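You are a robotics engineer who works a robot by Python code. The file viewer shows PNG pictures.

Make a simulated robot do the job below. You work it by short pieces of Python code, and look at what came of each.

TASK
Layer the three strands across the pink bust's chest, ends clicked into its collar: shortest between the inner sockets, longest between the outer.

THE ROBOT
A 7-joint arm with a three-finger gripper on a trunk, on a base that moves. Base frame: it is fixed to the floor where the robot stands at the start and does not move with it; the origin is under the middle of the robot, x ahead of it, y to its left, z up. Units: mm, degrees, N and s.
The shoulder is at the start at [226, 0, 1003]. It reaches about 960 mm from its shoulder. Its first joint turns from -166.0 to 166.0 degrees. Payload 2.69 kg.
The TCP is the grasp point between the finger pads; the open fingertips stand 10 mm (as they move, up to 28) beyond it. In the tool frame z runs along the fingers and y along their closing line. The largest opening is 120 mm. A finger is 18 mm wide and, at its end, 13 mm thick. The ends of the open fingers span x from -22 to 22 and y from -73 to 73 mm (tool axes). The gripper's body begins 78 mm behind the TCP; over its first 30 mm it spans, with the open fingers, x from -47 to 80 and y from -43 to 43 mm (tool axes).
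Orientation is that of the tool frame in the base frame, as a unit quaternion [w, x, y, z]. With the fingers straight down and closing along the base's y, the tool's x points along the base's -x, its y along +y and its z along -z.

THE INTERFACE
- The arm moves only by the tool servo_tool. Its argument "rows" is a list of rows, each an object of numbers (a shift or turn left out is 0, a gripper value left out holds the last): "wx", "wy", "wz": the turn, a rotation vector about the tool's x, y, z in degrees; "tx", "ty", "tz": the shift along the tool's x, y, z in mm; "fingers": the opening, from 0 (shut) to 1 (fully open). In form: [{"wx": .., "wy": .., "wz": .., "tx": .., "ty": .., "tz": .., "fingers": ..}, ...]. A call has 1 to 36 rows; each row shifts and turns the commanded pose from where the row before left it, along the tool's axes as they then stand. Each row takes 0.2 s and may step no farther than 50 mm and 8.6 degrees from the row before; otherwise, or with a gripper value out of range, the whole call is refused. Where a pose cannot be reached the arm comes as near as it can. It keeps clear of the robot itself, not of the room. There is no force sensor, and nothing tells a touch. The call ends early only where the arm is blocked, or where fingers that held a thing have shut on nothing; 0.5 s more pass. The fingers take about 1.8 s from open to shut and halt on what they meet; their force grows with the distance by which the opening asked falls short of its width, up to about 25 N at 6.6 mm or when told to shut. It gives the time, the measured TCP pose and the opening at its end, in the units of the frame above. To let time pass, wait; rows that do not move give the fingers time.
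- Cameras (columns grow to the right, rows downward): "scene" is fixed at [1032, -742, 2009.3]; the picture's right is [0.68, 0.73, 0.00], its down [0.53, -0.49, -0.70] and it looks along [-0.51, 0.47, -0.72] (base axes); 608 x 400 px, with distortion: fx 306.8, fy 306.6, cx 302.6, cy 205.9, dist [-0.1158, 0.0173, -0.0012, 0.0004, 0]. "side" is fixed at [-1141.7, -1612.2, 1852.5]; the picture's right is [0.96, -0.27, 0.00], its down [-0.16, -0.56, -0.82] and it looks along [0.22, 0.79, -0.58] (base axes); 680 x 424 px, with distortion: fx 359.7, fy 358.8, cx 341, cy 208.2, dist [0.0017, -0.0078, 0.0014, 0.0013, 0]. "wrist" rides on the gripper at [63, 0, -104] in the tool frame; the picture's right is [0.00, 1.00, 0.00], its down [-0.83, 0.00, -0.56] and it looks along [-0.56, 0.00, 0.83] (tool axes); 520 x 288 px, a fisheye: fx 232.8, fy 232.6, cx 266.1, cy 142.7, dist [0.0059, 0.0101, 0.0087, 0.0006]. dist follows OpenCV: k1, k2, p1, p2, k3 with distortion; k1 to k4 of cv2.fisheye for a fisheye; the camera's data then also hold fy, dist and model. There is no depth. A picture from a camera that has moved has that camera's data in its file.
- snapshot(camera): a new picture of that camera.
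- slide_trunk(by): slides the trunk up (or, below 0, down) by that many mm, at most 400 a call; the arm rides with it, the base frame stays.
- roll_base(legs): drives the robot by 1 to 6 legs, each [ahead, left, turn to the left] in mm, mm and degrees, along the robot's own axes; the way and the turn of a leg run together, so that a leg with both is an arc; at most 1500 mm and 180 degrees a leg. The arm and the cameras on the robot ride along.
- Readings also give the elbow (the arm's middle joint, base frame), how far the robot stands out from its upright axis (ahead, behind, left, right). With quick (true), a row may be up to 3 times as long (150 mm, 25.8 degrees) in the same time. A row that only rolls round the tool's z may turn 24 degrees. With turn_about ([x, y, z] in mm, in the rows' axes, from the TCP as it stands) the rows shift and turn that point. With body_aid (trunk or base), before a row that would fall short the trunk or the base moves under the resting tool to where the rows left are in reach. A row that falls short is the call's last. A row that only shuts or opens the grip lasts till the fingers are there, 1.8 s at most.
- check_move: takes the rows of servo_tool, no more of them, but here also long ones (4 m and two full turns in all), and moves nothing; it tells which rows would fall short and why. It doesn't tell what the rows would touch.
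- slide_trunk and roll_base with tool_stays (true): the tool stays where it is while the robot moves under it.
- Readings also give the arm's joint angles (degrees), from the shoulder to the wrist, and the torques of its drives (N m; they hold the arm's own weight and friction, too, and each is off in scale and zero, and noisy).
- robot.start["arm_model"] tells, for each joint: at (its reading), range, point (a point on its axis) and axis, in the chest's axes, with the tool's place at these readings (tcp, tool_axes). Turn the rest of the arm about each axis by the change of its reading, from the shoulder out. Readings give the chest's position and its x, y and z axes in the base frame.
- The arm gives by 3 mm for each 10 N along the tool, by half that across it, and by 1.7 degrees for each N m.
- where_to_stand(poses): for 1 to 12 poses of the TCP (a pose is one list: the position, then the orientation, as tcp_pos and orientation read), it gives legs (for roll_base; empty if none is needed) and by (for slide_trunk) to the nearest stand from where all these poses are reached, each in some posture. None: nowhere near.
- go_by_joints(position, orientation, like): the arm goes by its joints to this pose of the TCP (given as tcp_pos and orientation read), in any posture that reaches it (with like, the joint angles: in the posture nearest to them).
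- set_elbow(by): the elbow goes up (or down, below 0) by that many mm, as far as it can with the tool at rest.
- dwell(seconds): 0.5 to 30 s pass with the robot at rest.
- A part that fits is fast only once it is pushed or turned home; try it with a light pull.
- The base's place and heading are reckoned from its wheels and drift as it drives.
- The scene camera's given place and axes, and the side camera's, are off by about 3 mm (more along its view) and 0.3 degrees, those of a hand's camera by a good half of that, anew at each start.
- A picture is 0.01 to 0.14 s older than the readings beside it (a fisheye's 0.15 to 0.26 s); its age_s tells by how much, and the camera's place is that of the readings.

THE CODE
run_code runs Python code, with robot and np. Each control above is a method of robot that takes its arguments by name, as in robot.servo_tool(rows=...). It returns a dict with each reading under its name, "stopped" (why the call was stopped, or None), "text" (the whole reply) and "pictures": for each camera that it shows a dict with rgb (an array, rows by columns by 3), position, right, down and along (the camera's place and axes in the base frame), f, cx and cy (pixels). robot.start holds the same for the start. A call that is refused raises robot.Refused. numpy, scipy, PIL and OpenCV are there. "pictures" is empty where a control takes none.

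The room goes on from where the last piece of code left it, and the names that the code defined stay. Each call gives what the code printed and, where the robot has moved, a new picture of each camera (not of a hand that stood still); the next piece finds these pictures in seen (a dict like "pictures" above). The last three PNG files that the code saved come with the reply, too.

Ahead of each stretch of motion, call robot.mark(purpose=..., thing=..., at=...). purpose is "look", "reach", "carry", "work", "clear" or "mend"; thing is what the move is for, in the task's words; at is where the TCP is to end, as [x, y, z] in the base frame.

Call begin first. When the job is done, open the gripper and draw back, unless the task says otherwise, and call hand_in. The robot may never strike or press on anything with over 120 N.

Request:
begin()

```text
The code runs in /workdir/runs/start0.
time_s: 0.0
tcp_pos: [348.5, 292.3, 999.7]
orientation: [0.0, 0.0, 1.0, 0.0]
finger_gap: 120.0
joint angles: [-5.5, 97.6, -52.9, 125.6, 120.0, -114.1, 140.2]
joint torques: [-1.93, 13.78, 8.68, -2.82, -0.01, -0.11, -0.07]
elbow: [576.0, 59.5, 1072.8]
trunk travel left (down, up): [-580.0, 33.0]
robot x, y, heading: [-0.5, -1.6, 0.1]
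stands out: [644.0, 306.0, 373.0, 306.0]
chest position: [126.6, -0.4, 1001.8]
chest axes: [[1.0, 0.0, 0.0], [0.0, 1.0, 0.0], [0.0, 0.0, 1.0]]
at 0 s; pictures: scene, wrist, side
```

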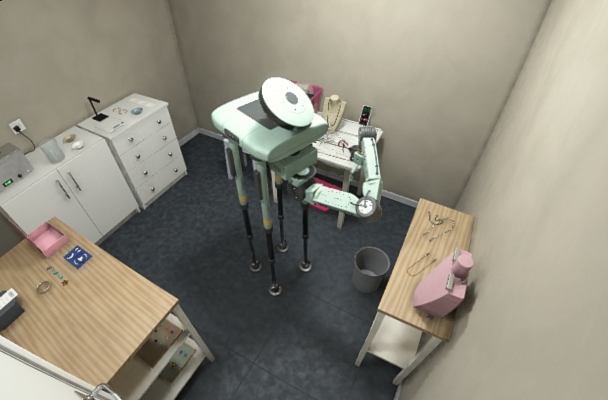

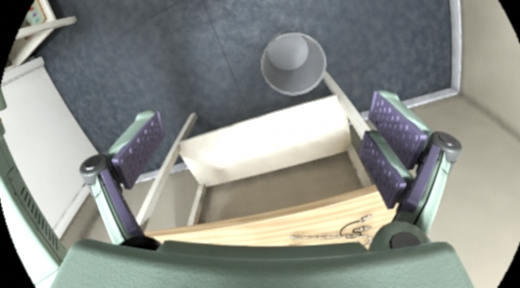

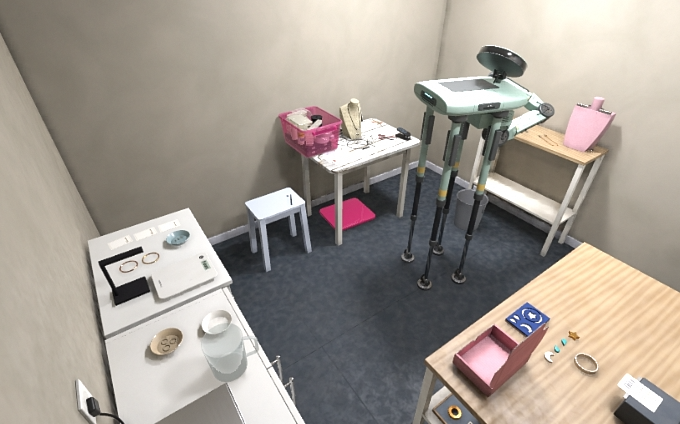

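```python
from PIL import Image
import cv2, json
st=robot.start
print({k:v for k,v in st.items() if k not in('pictures','text')})
for k,p in st['pictures'].items(): print(k,{a:b for a,b in p.items() if a!='rgb'})
def crop(p,box,s,name):
    im=Image.fromarray(p['rgb'] if isinstance(p,dict) else p).crop(box); im=im.resize((im.width*s,im.height*s),Image.BICUBIC); im.save(name)
crop(st['pictures']['scene'],(370,185,500,345),7,'a.png')
crop(st['pictures']['side'],(490,80,630,180),7,'b.png')
```

```text
{'stopped': None, 'time_s': 0.0, 'tcp_pos': [348.5, 292.3, 999.7], 'orientation': [0.0, 0.0, 1.0, 0.0], 'finger_gap': 120.0, 'joint angles': [-5.5, 97.6, -52.9, 125.6, 120.0, -114.1, 140.2], 'joint torques': [-1.93, 13.78, 8.68, -2.82, -0.01, -0.11, -0.07], 'elbow': [576.0, 59.5, 1072.8], 'trunk travel left (down, up)': [-580.0, 33.0], 'robot x, y, heading': [-0.5, -1.6, 0.1], 'stands out': [644.0, 306.0, 373.0, 306.0], 'chest position': [126.6, -0.4, 1001.8], 'chest axes': [[1.0, 0.0, 0.0], [0.0, 1.0, 0.0], [0.0, 0.0, 1.0]], 'arm_model': {'at': [-5.47, 97.62, -52.91, 125.62, 119.96, -114.14, 140.2], 'range': [[-164.0, 164.0], [-66.0, 124.0], [-147.0, 147.0], [2.0, 147.0], [-164.0, 164.0], [-115.0, 115.0], [-172.0, 172.0]], 'point': [[100.0, 0.0, 100.0], [100.0, 0.0, 0.0], [206.6, 10.2, 14.3], [449.7, 61.8, 68.8], [394.0, 147.9, 132.0], [222.4, 291.0, 232.0], [222.4, 291.0, 162.0]], 'axis': [[0.0, 0.0, -1.0], [0.0953, -0.9954, 0.0], [0.9867, 0.0945, 0.1326], [-0.0477, -0.6105, 0.7906], [-0.7011, 0.5842, 0.4088], [0.6402, 0.7682, 0.0002], [0.0004, 0.0, -1.0]], 'slides': [False, False, False, False, False, False, False], 'tcp': [222.5, 291.0, -3.4], 'tool_axes': [[-1.0, 0.0002, -0.0004], [0.0002, 1.0, 0.0], [0.0004, 0.0, -1.0]]}}
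scene {'position': array([1032. , -742. , 2009.3]), 'right': array([0.6795, 0.7337, 0.    ]), 'down': array([ 0.527 , -0.488 , -0.6958]), 'along': array([-0.5105,  0.4728, -0.7182]), 'f': 306.8, 'cx': 302.6, 'cy': 205.9, 'fy': 306.6, 'dist': array([-0.1158,  0.0173, -0.0012,  0.0004,  0.    ]), 'model': 'radial', 'age_s': 0.096}
wrist {'position': array([ 284.5,  291.3, 1104.6]), 'right': array([-4.5e-03,  1.0e+00,  1.0e-04]), 'down': array([0.8303, 0.0037, 0.5573]), 'along': array([ 0.5573,  0.0025, -0.8303]), 'f': 232.8, 'cx': 266.1, 'cy': 142.7, 'fy': 232.6, 'dist': array([0.0059, 0.0101, 0.0087, 0.0006]), 'model': 'fisheye', 'age_s': 0.22}
side {'position': array([-1141.7, -1612.2,  1852.5]), 'right': array([ 0.9629, -0.2698,  0.    ]), 'down': array([-0.156 , -0.5569, -0.8158]), 'along': array([ 0.2201,  0.7856, -0.5783]), 'f': 359.7, 'cx': 341.0, 'cy': 208.2, 'fy': 358.8, 'dist': array([ 0.0017, -0.0078,  0.0014,  0.0013,  0.    ]), 'model': 'radial', 'age_s': 0.086}
at 0 s; pictures: a.png, b.png
```

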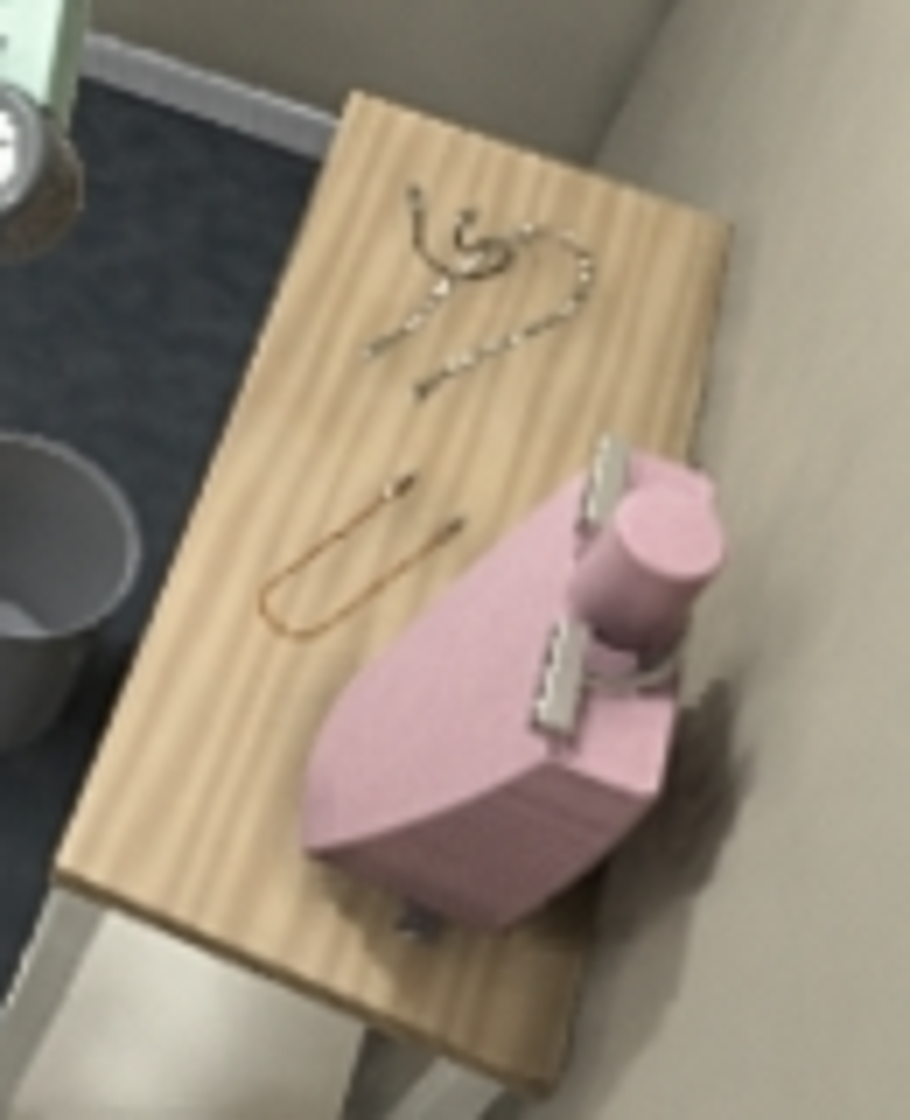

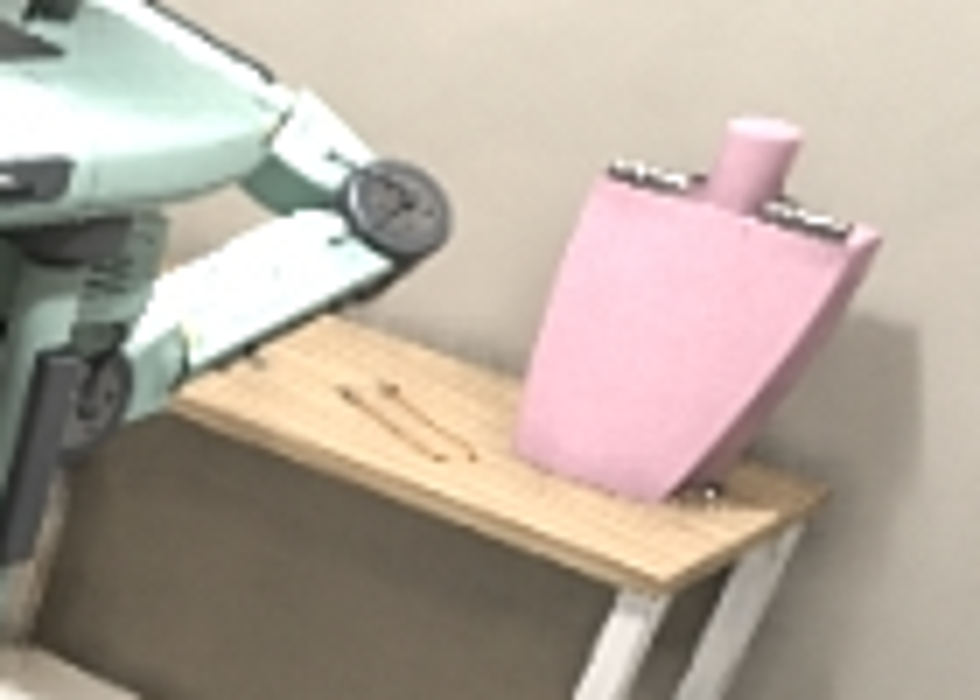

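```python
from scipy.spatial.transform import Rotation as Rot
def K(p): return np.array([[p['f'],0,p['cx']],[0,p['fy'],p['cy']],[0,0,1.]])
def Rc(p):
    M=np.array([p['right'],p['down'],p['along']]).T
    u,s,v=np.linalg.svd(M); return u@v
def ray(p,uv):
    pt=np.array(uv,float).reshape(-1,1,2)
    if p['model']=='fisheye': n=cv2.fisheye.undistortPoints(pt,K(p),np.array(p['dist'],float))
    else: n=cv2.undistortPointsIter(pt,K(p),np.array(p['dist'],float),None,None,(3,100,1e-9))
    n=n.reshape(-1,2); d=np.c_[n,np.ones(len(n))]@Rc(p).T; d/=np.linalg.norm(d,axis=1)[:,None]
    return d[0] if np.ndim(uv)==1 else d
def proj(p,X):
    X=np.array(X,float); c=((X.reshape(-1,3)-p['position'])@Rc(p)).reshape(-1,1,3)
    if p['model']=='fisheye': uv=cv2.fisheye.projectPoints(c,np.zeros(3),np.zeros(3),K(p),np.array(p['dist'],float))[0]
    else: uv=cv2.projectPoints(c,np.zeros(3),np.zeros(3),K(p),np.array(p['dist'],float))[0]
    uv=uv.reshape(-1,2); return uv[0] if X.ndim==1 else uv
def tri(obs):
    A=np.zeros((3,3));b=np.zeros(3)
    for p,uv in obs:
        d=ray(p,uv);M=np.eye(3)-np.outer(d,d);A+=M;b+=M@p['position']
    X=np.linalg.solve(A,b); return X,[np.round(proj(p,X)-uv,1) for p,uv in obs]
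def onz(p,uv,z):
    d=ray(p,uv); return p['position']+d*((z-p['position'][2])/d[...,2])[...,None]
np.set_printoptions(precision=2,suppress=True,linewidth=150)
S0=st['pictures']['scene'];D0=st['pictures']['side']
a=lambda x,y:np.array([370+(x+.5)/7-.5,185+(y+.5)/7-.5]); b=lambda x,y:np.array([490+(x+.5)/7-.5,80+(y+.5)/7-.5])
for n,u,v in [('near corner',(57,865),(664,586)),('back corner',(553,1085),(829,489)),('far back',(733,222),(333,312)),('neck top',(668,530),(765,130)),('collarR',(552,735),(850,232)),('collarL',(612,438),(612,168)),('gold e1',(405,486),(345,393)),('gold e2',(452,529),(387,388)),('bust corner',(305,850),(660,501))]:
    print(n,tri([(S0,a(*u)),(D0,b(*v))]))
```

```text
near corner (array([ 828.27, -122.37,  800.26]), [array([-0. ,  0.1]), array([-0., -0.])])
back corner (array([1114.2 ,  -24.99,  807.96]), [array([ 0.3, -1. ]), array([0.5, 0.4])])
far back (array([910.62, 473.93, 885.96]), [array([-5.7, 15. ]), array([-4. , -9.7])])
neck top (array([ 989.38,   83.62, 1123.49]), [array([ 0.2, -0.7]), array([0.2, 0.4])])
collarR (array([1003.75,  -20.47, 1065.74]), [array([ 0.3, -1. ]), array([0.4, 0.4])])
collarL (array([ 934.04,  171.18, 1065.22]), [array([ 0.1, -0.5]), array([0.2, 0.3])])
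gold e1 (array([823.84, 272.84, 810.5 ]), [array([ 0.2, -0.7]), array([0.3, 0.4])])
gold e2 (array([866.11, 264.19, 813.6 ]), [array([ 0.3, -0.9]), array([0.4, 0.6])])
bust corner (array([929.07, -10.94, 814.31]), [array([ 0.1, -0.5]), array([0.2, 0.3])])
at 0 s; pictures: none, as the robot has not moved
```

```python
for n,u in [('near corner',(57,865)),('back corner',(553,1085)),('far back',(733,222)),('far front',(355,91)),('gold1',(405,486)),('gold2',(452,529)),('goldU',(275,622)),('pearl1',(372,352)),('pearl2',(422,390)),('pearlU',(580,245)),('dark1',(413,192)),('dark2',(468,215)),('darkU',(485,273))]:
    print(n,onz(S0,a(*u),806))
print('bin',tri([(S0,(372,261)),(D0,(472,197))]), onz(S0,(367,283),0))
for u in [(255,266),(275,290),(305,266),(282,247)]: print(onz(S0,u,10))
for u in [(385,133),(349,168),(310,153)]: print(onz(S0,u,720))
print(tri([(S0,(349,168)),(D0,(420,141))]))
W0=st['pictures']['wrist']
crop(W0,(270,190,410,260),7,'a.png')
```

```text
near corner [ 829.08 -124.95  806.  ]
back corner [1115.62  -28.05  806.  ]
far back [874.81 685.83 806.  ]
far front [584.71 587.48 806.  ]
gold1 [824.6  272.29 806.  ]
gold2 [867.01 264.81 806.  ]
goldU [823.11 113.98 806.  ]
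pearl1 [743.1  358.81 806.  ]
pearl2 [787.83 355.16 806.  ]
pearlU [799.75 571.11 806.  ]
dark1 [678.48 522.91 806.  ]
dark2 [721.79 533.6  806.  ]
darkU [762.12 489.81 806.  ]
bin (array([497.82, 393.61, 276.24]), [array([ 0.1, -0.4]), array([0.2, 0.3])]) [512.18 389.65   0.  ]
[-165.63 -130.87   10.  ]
[  96.91 -147.94   10.  ]
[ 93.89 151.84  10.  ]
[-163.45  139.07   10.  ]
[ -27.62 1108.87  720.  ]
[ 67.49 573.5  720.  ]
[-230.19  498.03  720.  ]
(array([ 71.01, 569.51, 730.14]), [array([ 0.2, -0.7]), array([0.3, 0.6])])
at 0 s; pictures: a.png
```

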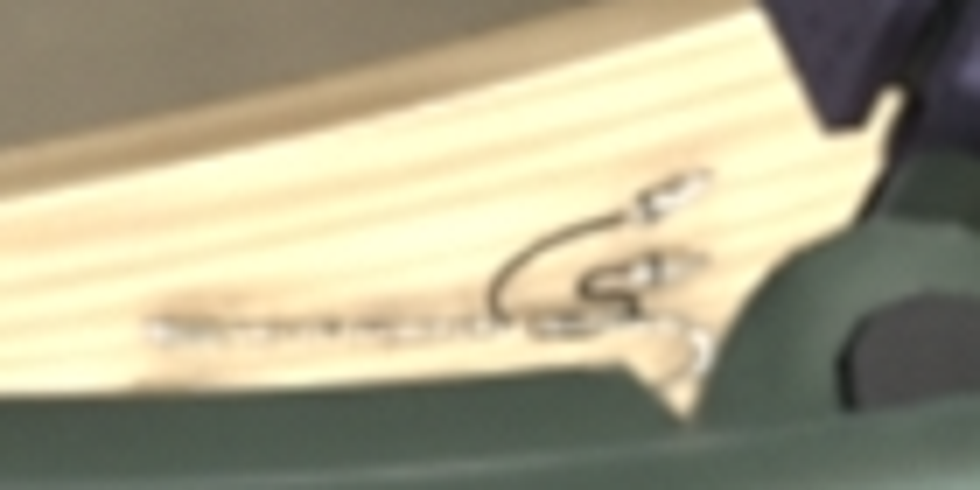

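```python
def avg(cam,n=8):
    ps=[robot.snapshot(camera=cam)['pictures'][cam] for i in range(n)]
    p=dict(ps[-1]); A=np.array([q['rgb'] for q in ps],float); p['rgb']=A.mean(0).round().astype(np.uint8); p['sd']=A.std(0).mean(); return p
S1=avg('scene');D1=avg('side');print(S1['sd'],D1['sd'])
def crop(p,box,s,name,g=1):
    A=p['rgb'] if isinstance(p,dict) else p
    if g!=1: A=(255*(A/255.)**g).astype(np.uint8)
    im=Image.fromarray(A).crop(box); im=im.resize((im.width*s,im.height*s),Image.LANCZOS); im.save(name); return im
crop(S1,(435,240,480,298),18,'a.png');crop(D1,(570,92,622,122),20,'b.png',2);crop(S1,(415,205,462,248),22,'c.png')
```

```text
0.6897406818913333 0.7543089646414082
at 0 s; pictures: a.png, b.png, c.png
```

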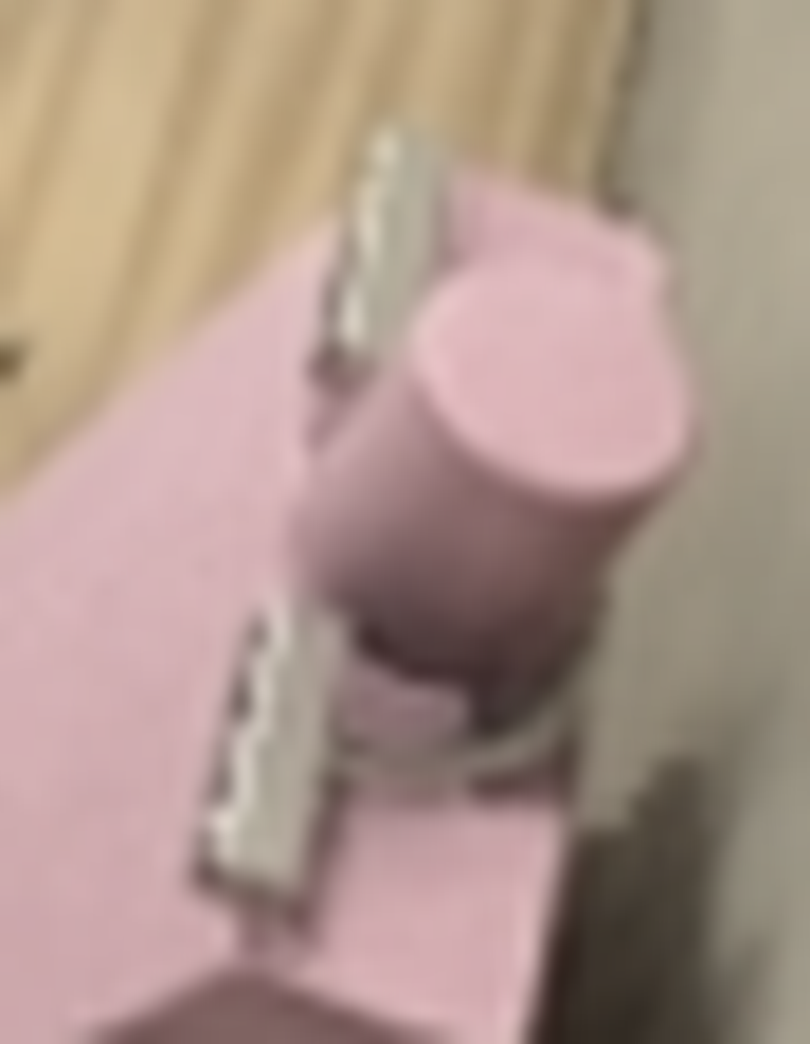

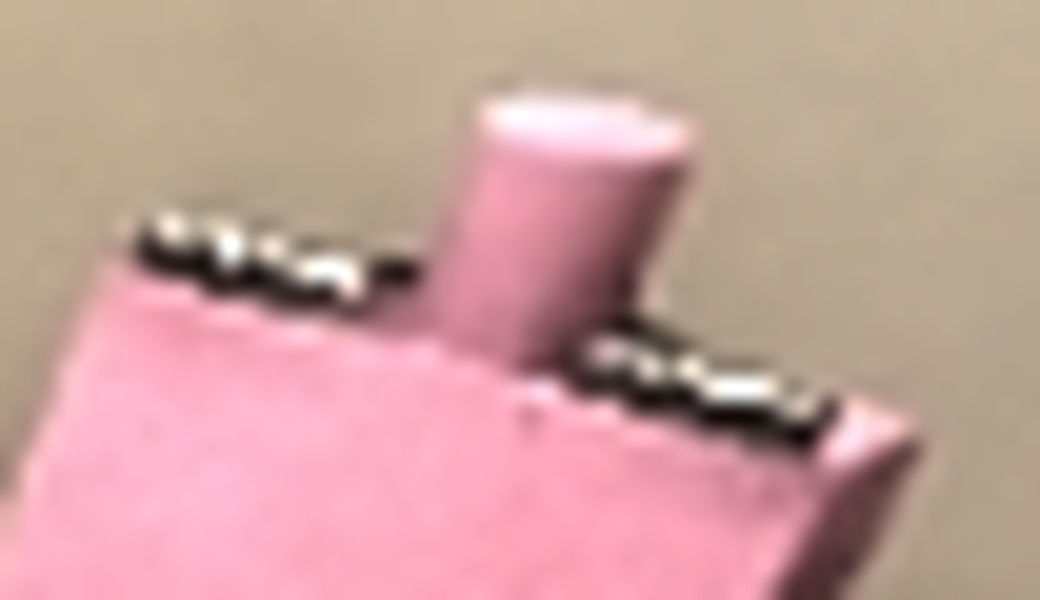

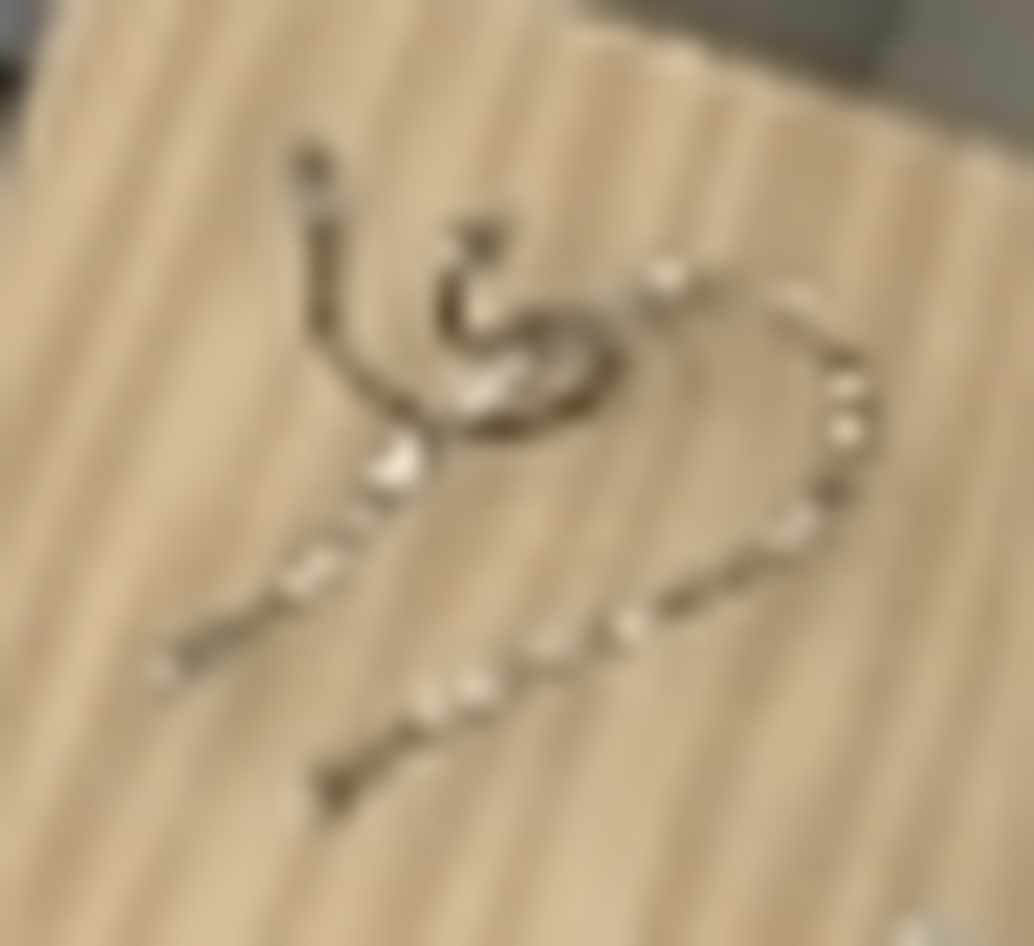

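```python
from scipy.optimize import least_squares
from scipy.spatial.transform import Slerp
AM=st['arm_model']; q0=np.array(AM['at']); PT=np.array(AM['point']); AX=np.array(AM['axis']); RG=np.array(AM['range'])
AX=AX/np.linalg.norm(AX,axis=1)[:,None]
def fk(q):
    R=np.eye(3);t=np.zeros(3);pts=[]
    for i in range(7):
        pts.append(R@PT[i]+t)
        Ri=Rot.from_rotvec(AX[i]*np.radians(q[i]-q0[i])).as_matrix()
        t=t+R@(PT[i]-Ri@PT[i]);R=R@Ri
    return R@np.array(AM['tcp'])+t,R@np.array(AM['tool_axes']).T,np.array(pts)
def Rz(d): return Rot.from_euler('z',d,degrees=True).as_matrix()
def Ry(d): return Rot.from_euler('y',d,degrees=True).as_matrix()
def Rx(d): return Rot.from_euler('x',d,degrees=True).as_matrix()
RD=np.diag([-1.,1,-1])
def ori(yaw,tilt=0,roll=0): return Rz(yaw)@Ry(-tilt)@RD@Rz(roll)   # tilt>0: fingers lean toward heading yaw
def q2R(q): return Rot.from_quat([q[1],q[2],q[3],q[0]]).as_matrix()
def R2q(R): x=Rot.from_matrix(R).as_quat(); return [float(x[3]),float(x[0]),float(x[1]),float(x[2])]
def ik(P,R,base,qi,dz=0):
    Rb=Rz(base[2]);c=np.array([base[0],base[1],1001.8+dz])+Rb@np.array([127,1,0])
    Pl=Rb.T@(np.array(P)-c);Rl=Rb.T@R; mid=RG.mean(1);hw=(RG[:,1]-RG[:,0])/2
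    def f(q):
        p,r,_=fk(q); return np.r_[p-Pl,300*Rot.from_matrix(r.T@Rl).as_rotvec(),1.0*((q-mid)/hw)**5]
    s=least_squares(f,np.clip(qi,RG[:,0]+.1,RG[:,1]-.1),bounds=(RG[:,0],RG[:,1]),max_nfev=100)
    return s.x,np.linalg.norm(s.fun[:6]),Rb@fk(s.x)[2][3]+c
for base in [(200,-10,15),(250,-30,20)]:
    print(base)
    for n,P,R in [('insR',(975,-20,1090),ori(20)),('insL',(915,155,1090),ori(20)),('insR20',(975,-20,1090),ori(20,20)),('dark',(690,520,830),ori(130)),('gold',(830,270,830),ori(80)),('pearl',(760,357,830),ori(-100)),('chest',(880,90,860),ori(20,65,180)),('chest2',(880,90,860),ori(20,65,0))]:
        q,e,el=ik(P,R,base,np.array([0,110,-30,60,30,-90,20.]));print(n,q.round(),round(e,1),el.round())
```

```text
(200, -10, 15)
insR [  59.  118.  -78.   64.  112. -112.    8.] 0.0 [ 668. -144. 1179.]
insL [  49.  118.  -72.   79.  116. -111.   35.] 0.0 [ 698.  -96. 1180.]
insR20 [ 71. 109. -63.  85. 103. -98.  16.] 0.0 [ 630. -212. 1134.]
dark [  2. 100. -90.  93. 100. -89. -24.] 0.0 [ 757.  164. 1063.]
gold [ 43. 100. -87. 110. 100. -89.   3.] 0.0 [ 750.  -83. 1065.]
pearl [  25.   67.  -64.  104.   74. -115.  172.] 94.9 [757.  20. 876.]
chest [  95.   96. -101.  147.   18.  -47.  -99.] 5.8 [ 517. -297. 1030.]
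chest2 [ 78.  14. -59. 147.  28. -87.  -1.] 5.8 [493. -30. 657.]
(250, -30, 20)
insR [  72.  118.  -73.   76.  115. -111.   14.] 0.0 [ 683. -176. 1180.]
insL [  58.  118.  -67.   88.  119. -111.   41.] 0.0 [ 729. -119. 1181.]
insR20 [ 83. 109. -60.  94. 106. -98.  20.] 0.0 [ 644. -234. 1135.]
dark [  5. 100. -89.  98. 100. -89. -17.] 0.0 [ 796.  174. 1064.]
gold [ 49. 100. -86. 118. 101. -89.   9.] 0.0 [ 791.  -90. 1066.]
pearl [  32.   62.  -64.  111.   73. -115.  172.] 121.6 [788.  10. 848.]
chest [  95.  122. -113.  147.   -6.  -37.  -59.] 45.2 [ 576. -244. 1181.]
chest2 [ 54.   8. -24. 147.  32. -93. -10.] 45.3 [538.  15. 650.]
at 0 s; pictures: none, as the robot has not moved
```

```python
cur={}
LOG=[]
def upd(r):
    cur['P']=np.array(r['tcp_pos'],float);cur['R']=q2R(r['orientation']);cur['r']=r;cur['gap']=r['finger_gap'];LOG.append({k:v for k,v in r.items() if k!='pictures'})
    print('t',r['time_s'],'P',cur['P'],'gap',r['finger_gap'],'q',r['joint angles'],'stop',r['stopped'])
    return r
def mkrows(wps,P0=None,R0=None,g0=None,v=40,w=7.5,blend=True,ease=True):
    # wps: list of (P,R,gap or None); dense path, corners rounded, eased at both ends
    P0=cur['P'] if P0 is None else P0; R0=cur['R'] if R0 is None else R0
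    Ps=[P0]+[np.array(x[0],float) for x in wps];Rs=[R0]+[x[1] for x in wps]
    T=[0]
    for i in range(1,len(Ps)):
        T.append(T[-1]+max(np.linalg.norm(Ps[i]-Ps[i-1])/v,np.degrees(Rot.from_matrix(Rs[i-1].T@Rs[i]).magnitude())/w,1e-3))
    T=np.array(T);Ps=np.array(Ps);sl=Slerp(T,Rot.from_matrix(Rs))
    n=max(1,int(np.ceil(T[-1])))
    while True:
        wt=np.ones(n)
        if ease and n>2:
            for i in range(n): wt[i]=min(1,(i+1)/2.5,(n-i)/3.)
        if wt.sum()>=T[-1]: break
        n+=1
    ts=np.minimum(np.cumsum(wt)/wt.sum()*T[-1],T[-1])
    rows=[];Pp,Rp=P0,R0;path=[]
    for t in ts:
        P=np.array([np.interp(t,T,Ps[:,k]) for k in range(3)]);R=sl(t).as_matrix()
        d=Rp.T@(P-Pp);rv=np.degrees(Rot.from_matrix(Rp.T@R).as_rotvec())
        row=dict(zip(['tx','ty','tz','wx','wy','wz'],map(float,np.r_[d,rv])))
        seg=min(max(np.searchsorted(T,t-1e-9),1),len(wps))-1
        if len(wps[seg])>2 and wps[seg][2] is not None: row['fingers']=float(wps[seg][2]/120)
        rows.append(row);Pp,Rp=P,R;path.append((P,R))
    return rows,path
def chk(wps,**k):
    rows,_=mkrows(wps,**k); 
    if len(rows)>36: k2=dict(k);k2.update(v=120,w=22,ease=False);rows,_=mkrows(wps,**k2)
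    print(len(rows),robot.check_move(rows=rows)['text'])
def go(wps,**k):
    rows,_=mkrows(wps,**k)
    for i in range(0,len(rows),36):
        r=upd(robot.servo_tool(rows=rows[i:i+36]))
        if r['stopped']: print(r['text']);break
    print('  err',cur['P']-np.array(wps[-1][0]),np.degrees(Rot.from_matrix(wps[-1][1].T@cur['R']).as_rotvec()),len(rows),'rows')
    return r
U=Rz(20)[:,0];V=Rz(20)[:,1];Z=np.array([0,0,1.])
PL=np.array([969,75,1115.])-88*U-30*V
robot.mark(purpose='look',thing="the sockets in the pink bust's collar",at=PL.tolist())
r=upd(robot.roll_base(legs=[[170,0,0]]));print(r['text'])
chk([(PL,ori(20,15),26)])
```

```text
t 1.7 P [518.4 290.4 999.3] gap 120.0 q [-5.5, 97.6, -52.9, 125.6, 120.0, -114.1, 140.2] stop None
time_s: 1.7
tcp_pos: [518.4, 290.4, 999.3]
orientation: [0.0, 0.001, 1.0, 0.0]
finger_gap: 120.0
joint angles: [-5.5, 97.6, -52.9, 125.6, 120.0, -114.1, 140.2]
joint torques: [-1.83, 13.99, 8.54, -2.74, -0.02, -0.17, -0.11]
elbow: [743.7, 59.7, 1072.8]
trunk travel left (down, up): [-580.0, 33.0]
robot x, y, heading: [162.4, 2.7, -0.1]
stands out: [644.0, 306.0, 373.0, 306.0]
chest position: [294.7, -0.8, 1002.9]
chest axes: [[1.0, -0.001, -0.0003], [0.001, 1.0, 0.0], [0.0003, 0.0, 1.0]]
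14 every row is in reach
at 2 s; pictures: scene, wrist, side
```

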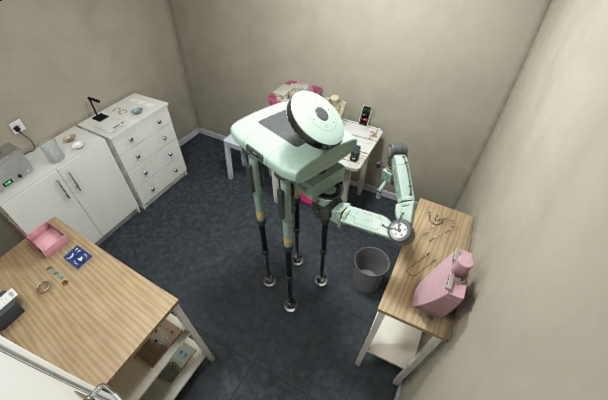

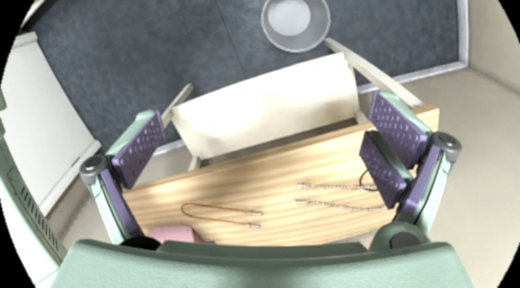

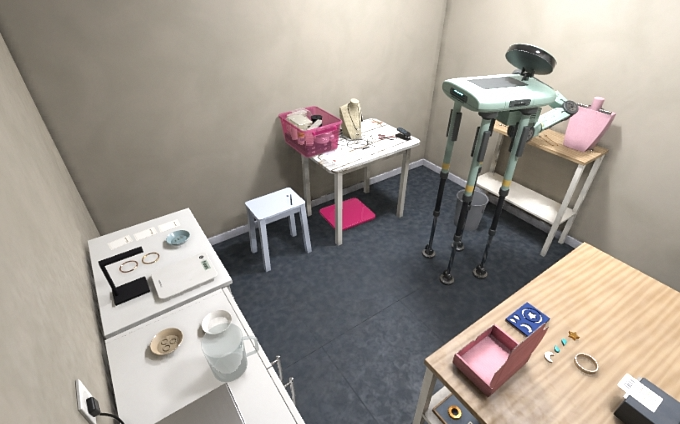

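```python
W={}
W['w1']=seen['wrist']
go([(PL,ori(20,15),26)])
W['c1']=avg('wrist',4)
def show(p,name='a.png',box=(0,0,520,288),s=2,g=1): crop(p,box,s,name,g)
show(W['c1'],s=3)
```

```text
t 5.0 P [ 895.3   16.6 1115.4] gap 26.1 q [48.4, 110.3, -56.7, 89.9, 105.0, -108.5, 30.6] stop None
  err [-1.27 -0.11  0.4 ] [0.06 0.19 0.14] 14 rows
at 5 s; pictures: scene, wrist, side, a.png
```

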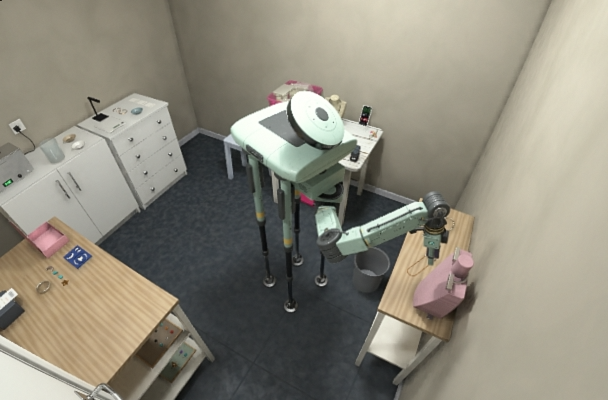

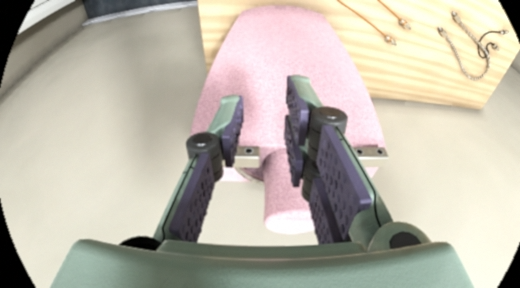

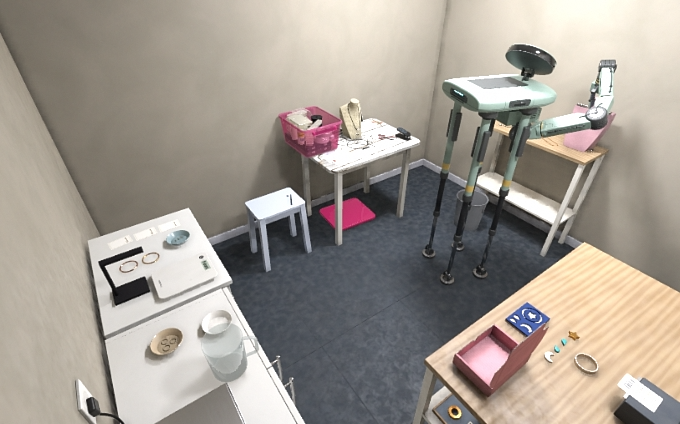

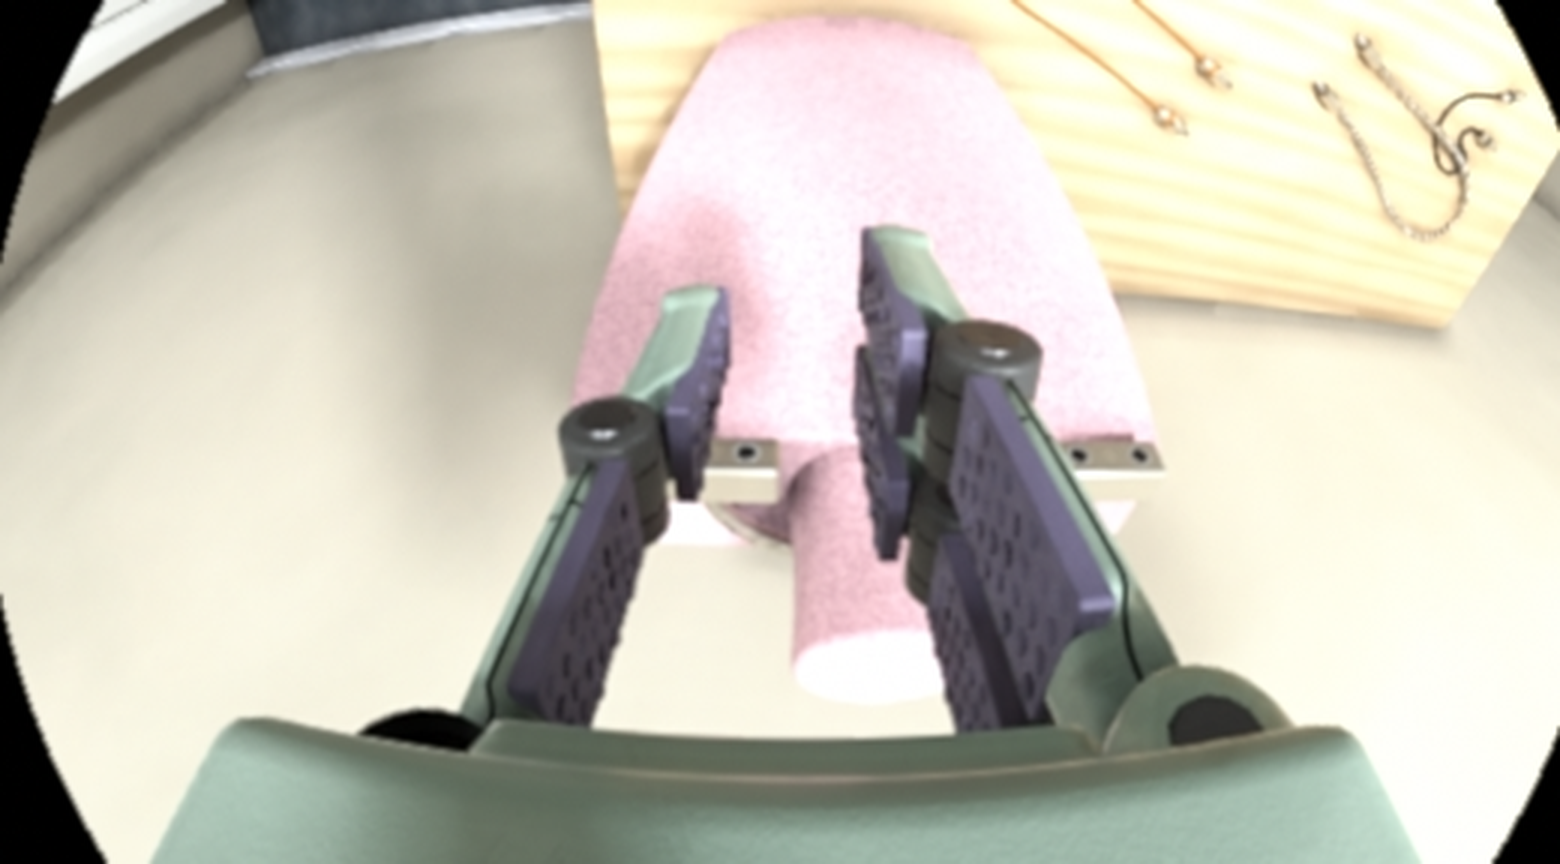

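```python
from PIL import ImageDraw
def zoom(p,box,s,name,g=1,pts=(),lines=(),step=10):
    im=crop(p,box,s,name,g);d=ImageDraw.Draw(im)
    f=lambda u:((u[0]-box[0]+.5)*s,(u[1]-box[1]+.5)*s)
    for x in range(-(-box[0]//step)*step,box[2],step): X=f((x,0))[0];d.line([(X,0),(X,8)],fill='blue');d.text((X+2,8),str(x),fill='blue')
    for y in range(-(-box[1]//step)*step,box[3],step): Y=f((0,y))[1];d.line([(0,Y),(8,Y)],fill='blue');d.text((10,Y-5),str(y),fill='blue')
    for u in pts: X,Y=f(u);d.ellipse([X-2,Y-2,X+2,Y+2],fill='red')
    for l in lines: d.line([f(u) for u in l],fill=(0,200,255))
    im.save(name);return im
TC=dict(W['c1']);TC.update(position=np.array([63,0,-104.]),right=cur['R'].T@W['c1']['right'],down=cur['R'].T@W['c1']['down'],along=cur['R'].T@W['c1']['along'])
print(cur['R'].T@(W['c1']['position']-cur['P']),TC['right'],TC['down'],TC['along'])
def onplane(p,uv,P,n):
    d=ray(p,uv);n=np.array(n,float);return p['position']+d*(((np.array(P)-p['position'])@n)/(d@n))[...,None]
for n,uv,x in [('thumb tip near',(727/3,288/3),9),('thumb base near',(690/3,408/3),9),('thumb tip far',(731/3,355/3),-9),('thumb base far',(697/3,499/3),-9),('f1 tip near',(862/3,228/3),22),('f1 base near',(903/3,328/3),22),('f1 tip far',(859/3,315/3),4),('f1 base far',(897/3,435/3),4),('f2 tip near',(855/3,347/3),-4),('f2 tip far',(852/3,410/3),-22),('f2 base far',(878/3,559/3),-22)]:
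    print(n,onplane(TC,np.array(uv)-.33,(x,0,0),(1,0,0)))
zoom(W['c1'],(225,135,275,180),18,'a.png');zoom(W['c1'],(345,135,395,180),18,'b.png');zoom(W['c1'],(370,5,520,90),9,'c.png',2)
```

```text
[  62.4     0.57 -104.62] [ 0.01  1.   -0.  ] [-0.83  0.01 -0.56] [-0.56  0.    0.83]
thumb tip near [  9.   -14.31  27.59]
thumb base near [  9.   -15.62 -18.25]
thumb tip far [ -9.   -14.62  32.4 ]
thumb base far [ -9.   -16.11 -17.34]
f1 tip near [22.   12.49 27.46]
f1 base near [ 22.    14.47 -18.  ]
f1 tip far [ 4.   12.54 25.58]
f1 base far [  4.    15.12 -17.65]
f2 tip near [-4.   12.16 26.83]
f2 tip far [-22.    12.59  30.44]
f2 base far [-22.    14.19 -17.73]
at 5 s; pictures: a.png, b.png, c.png
```

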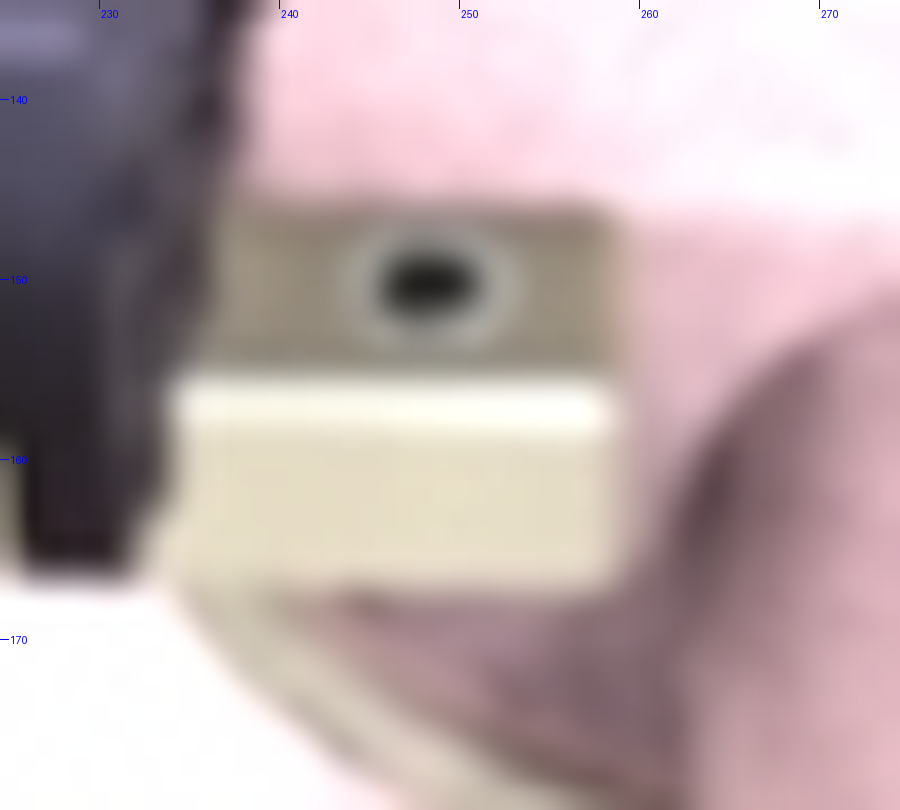

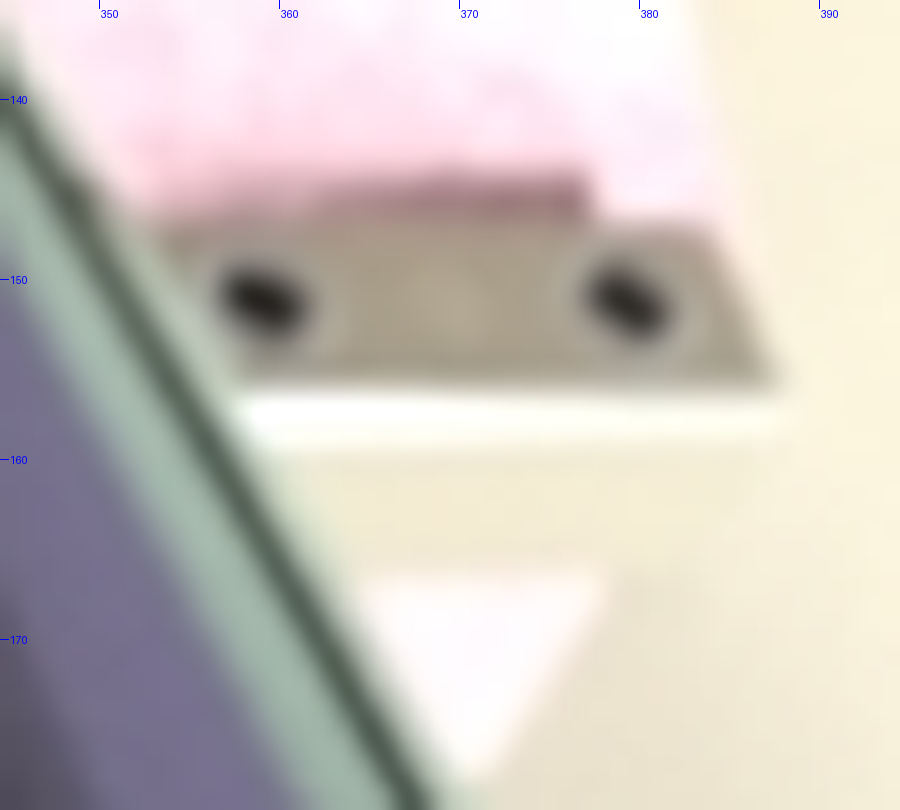

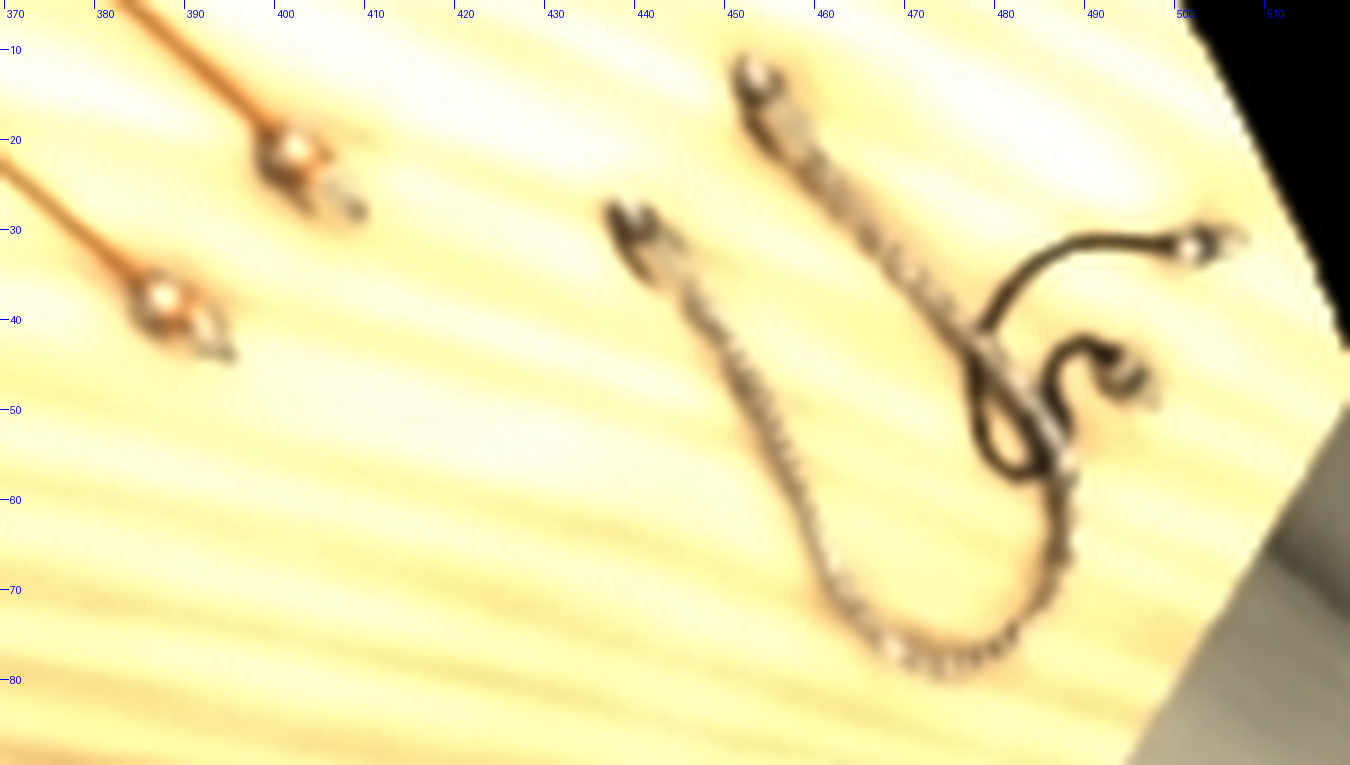

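```python
def ortho(p,C,ex,ey,w,h,s,name=None,g=1,step=10,pts=()):
    # picture of the plane through C: columns along ex, rows along ey; s px per mm
    xs=(np.arange(int(w*s))+.5)/s-w/2;ys=(np.arange(int(h*s))+.5)/s-h/2
    X=np.array(C,float)+xs[None,:,None]*np.array(ex)+ys[:,None,None]*np.array(ey)
    uv=proj(p,X.reshape(-1,3)).reshape(len(ys),len(xs),2).astype(np.float32)
    A=p['rgb'] if g==1 else (255*(p['rgb']/255.)**g).astype(np.uint8)
    im=Image.fromarray(cv2.remap(A,uv[...,0],uv[...,1],cv2.INTER_CUBIC));d=ImageDraw.Draw(im)
    for x in range(-int(w/2//step)*step,int(w/2)+1,step): X=(x+w/2)*s;d.line([(X,0),(X,8)],fill='blue');d.text((X+2,8),str(x),fill='blue')
    for y in range(-int(h/2//step)*step,int(h/2)+1,step): Y=(y+h/2)*s;d.line([(0,Y),(8,Y)],fill='blue');d.text((10,Y-5),str(y),fill='blue')
    for P in pts:
        X=((np.array(P)-C)@ex+w/2)*s;Y=((np.array(P)-C)@ey+h/2)*s;d.ellipse([X-2,Y-2,X+2,Y+2],fill='red')
    if name: im.save(name)
    return im
EX=np.array([1.,0,0]);EY=np.array([0,1.,0])
print(tri([(W['c1'],(402,22)),(W['w1'],(256,212.5))]),tri([(W['c1'],(402,22)),(S0,a(400,488))]))
ortho(W['c1'],(780,400,811),EY,EX,400,260,3,'a.png',2,20);ortho(W['w1'],(780,400,811),EY,EX,400,260,3,'b.png',2,20);ortho(S1,(780,400,811),EY,EX,400,260,3,'c.png',1,20)
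for uv in [(247.8,149.8),(359,150.7),(379.3,150.8)]: print(onz(W['c1'],uv,1061))
```

```text
(array([832.03, 269.46, 795.42]), [array([0.4, 0.7]), array([-0.5, -0.5])]) (array([829.51, 234.31, 845.22]), [array([0.2, 0.5]), array([-0.2,  0.1])])
[ 977.99   29.56 1061.  ]
[ 941.54  133.47 1061.  ]
[ 933.82  155.75 1061.  ]
at 5 s; pictures: a.png, b.png, c.png
```

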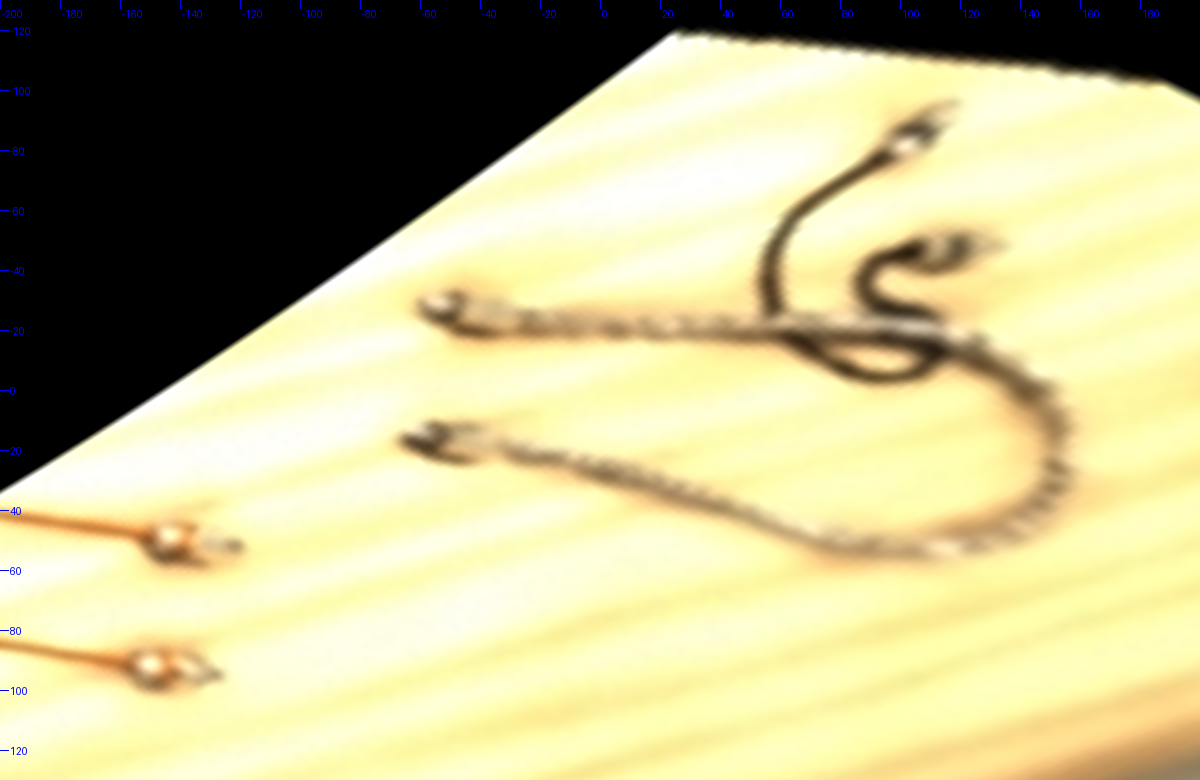

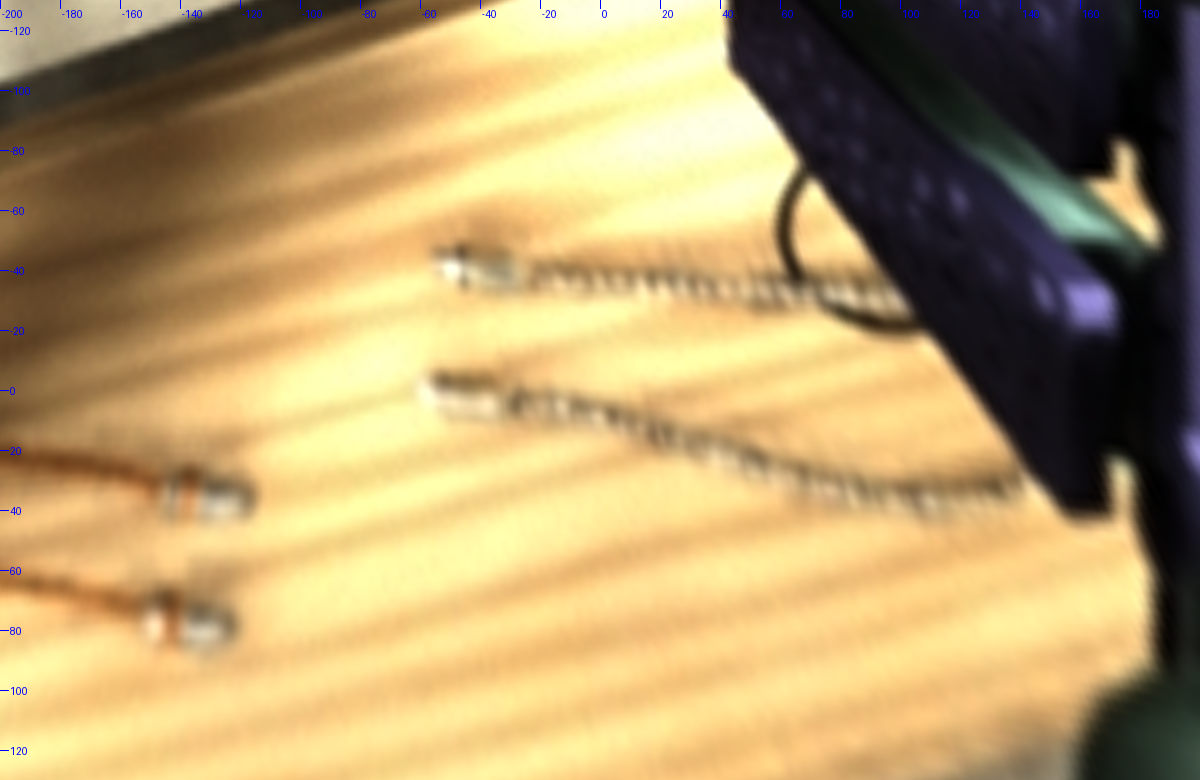

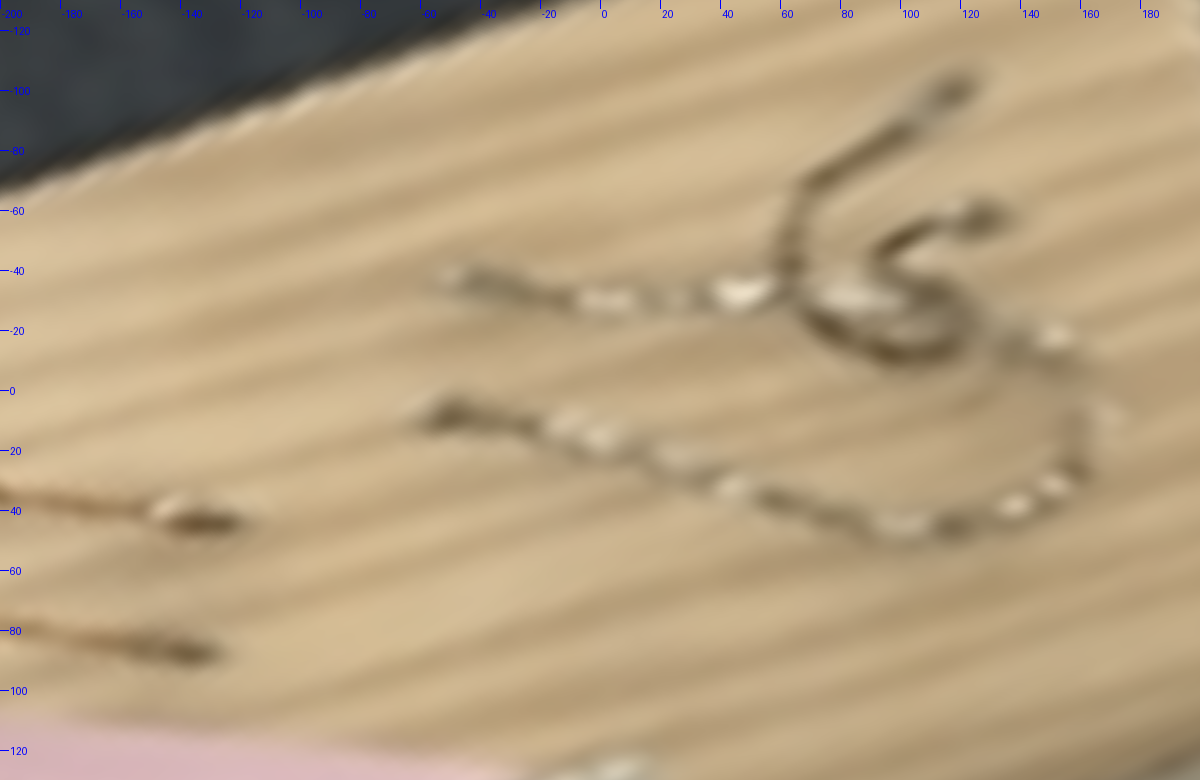

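```python
P2=np.array([969,75,1100.])-85*U+62*V
robot.mark(purpose='look',thing="the sockets in the pink bust's collar",at=P2.tolist())
go([(P2,ori(20,15),40)])
W['c2']=avg('wrist',4);zoom(W['c2'],(130,120,330,200),7,'a.png')
```

```text
t 6.5 P [ 867.6  104.8 1099.7] gap 40.2 q [41.9, 111.8, -58.5, 96.4, 106.7, -105.1, 42.9] stop None
  err [-0.32  0.61 -0.3 ] [-0.13 -0.43 -0.33] 5 rows
at 7 s; pictures: scene, wrist, side, a.png
```

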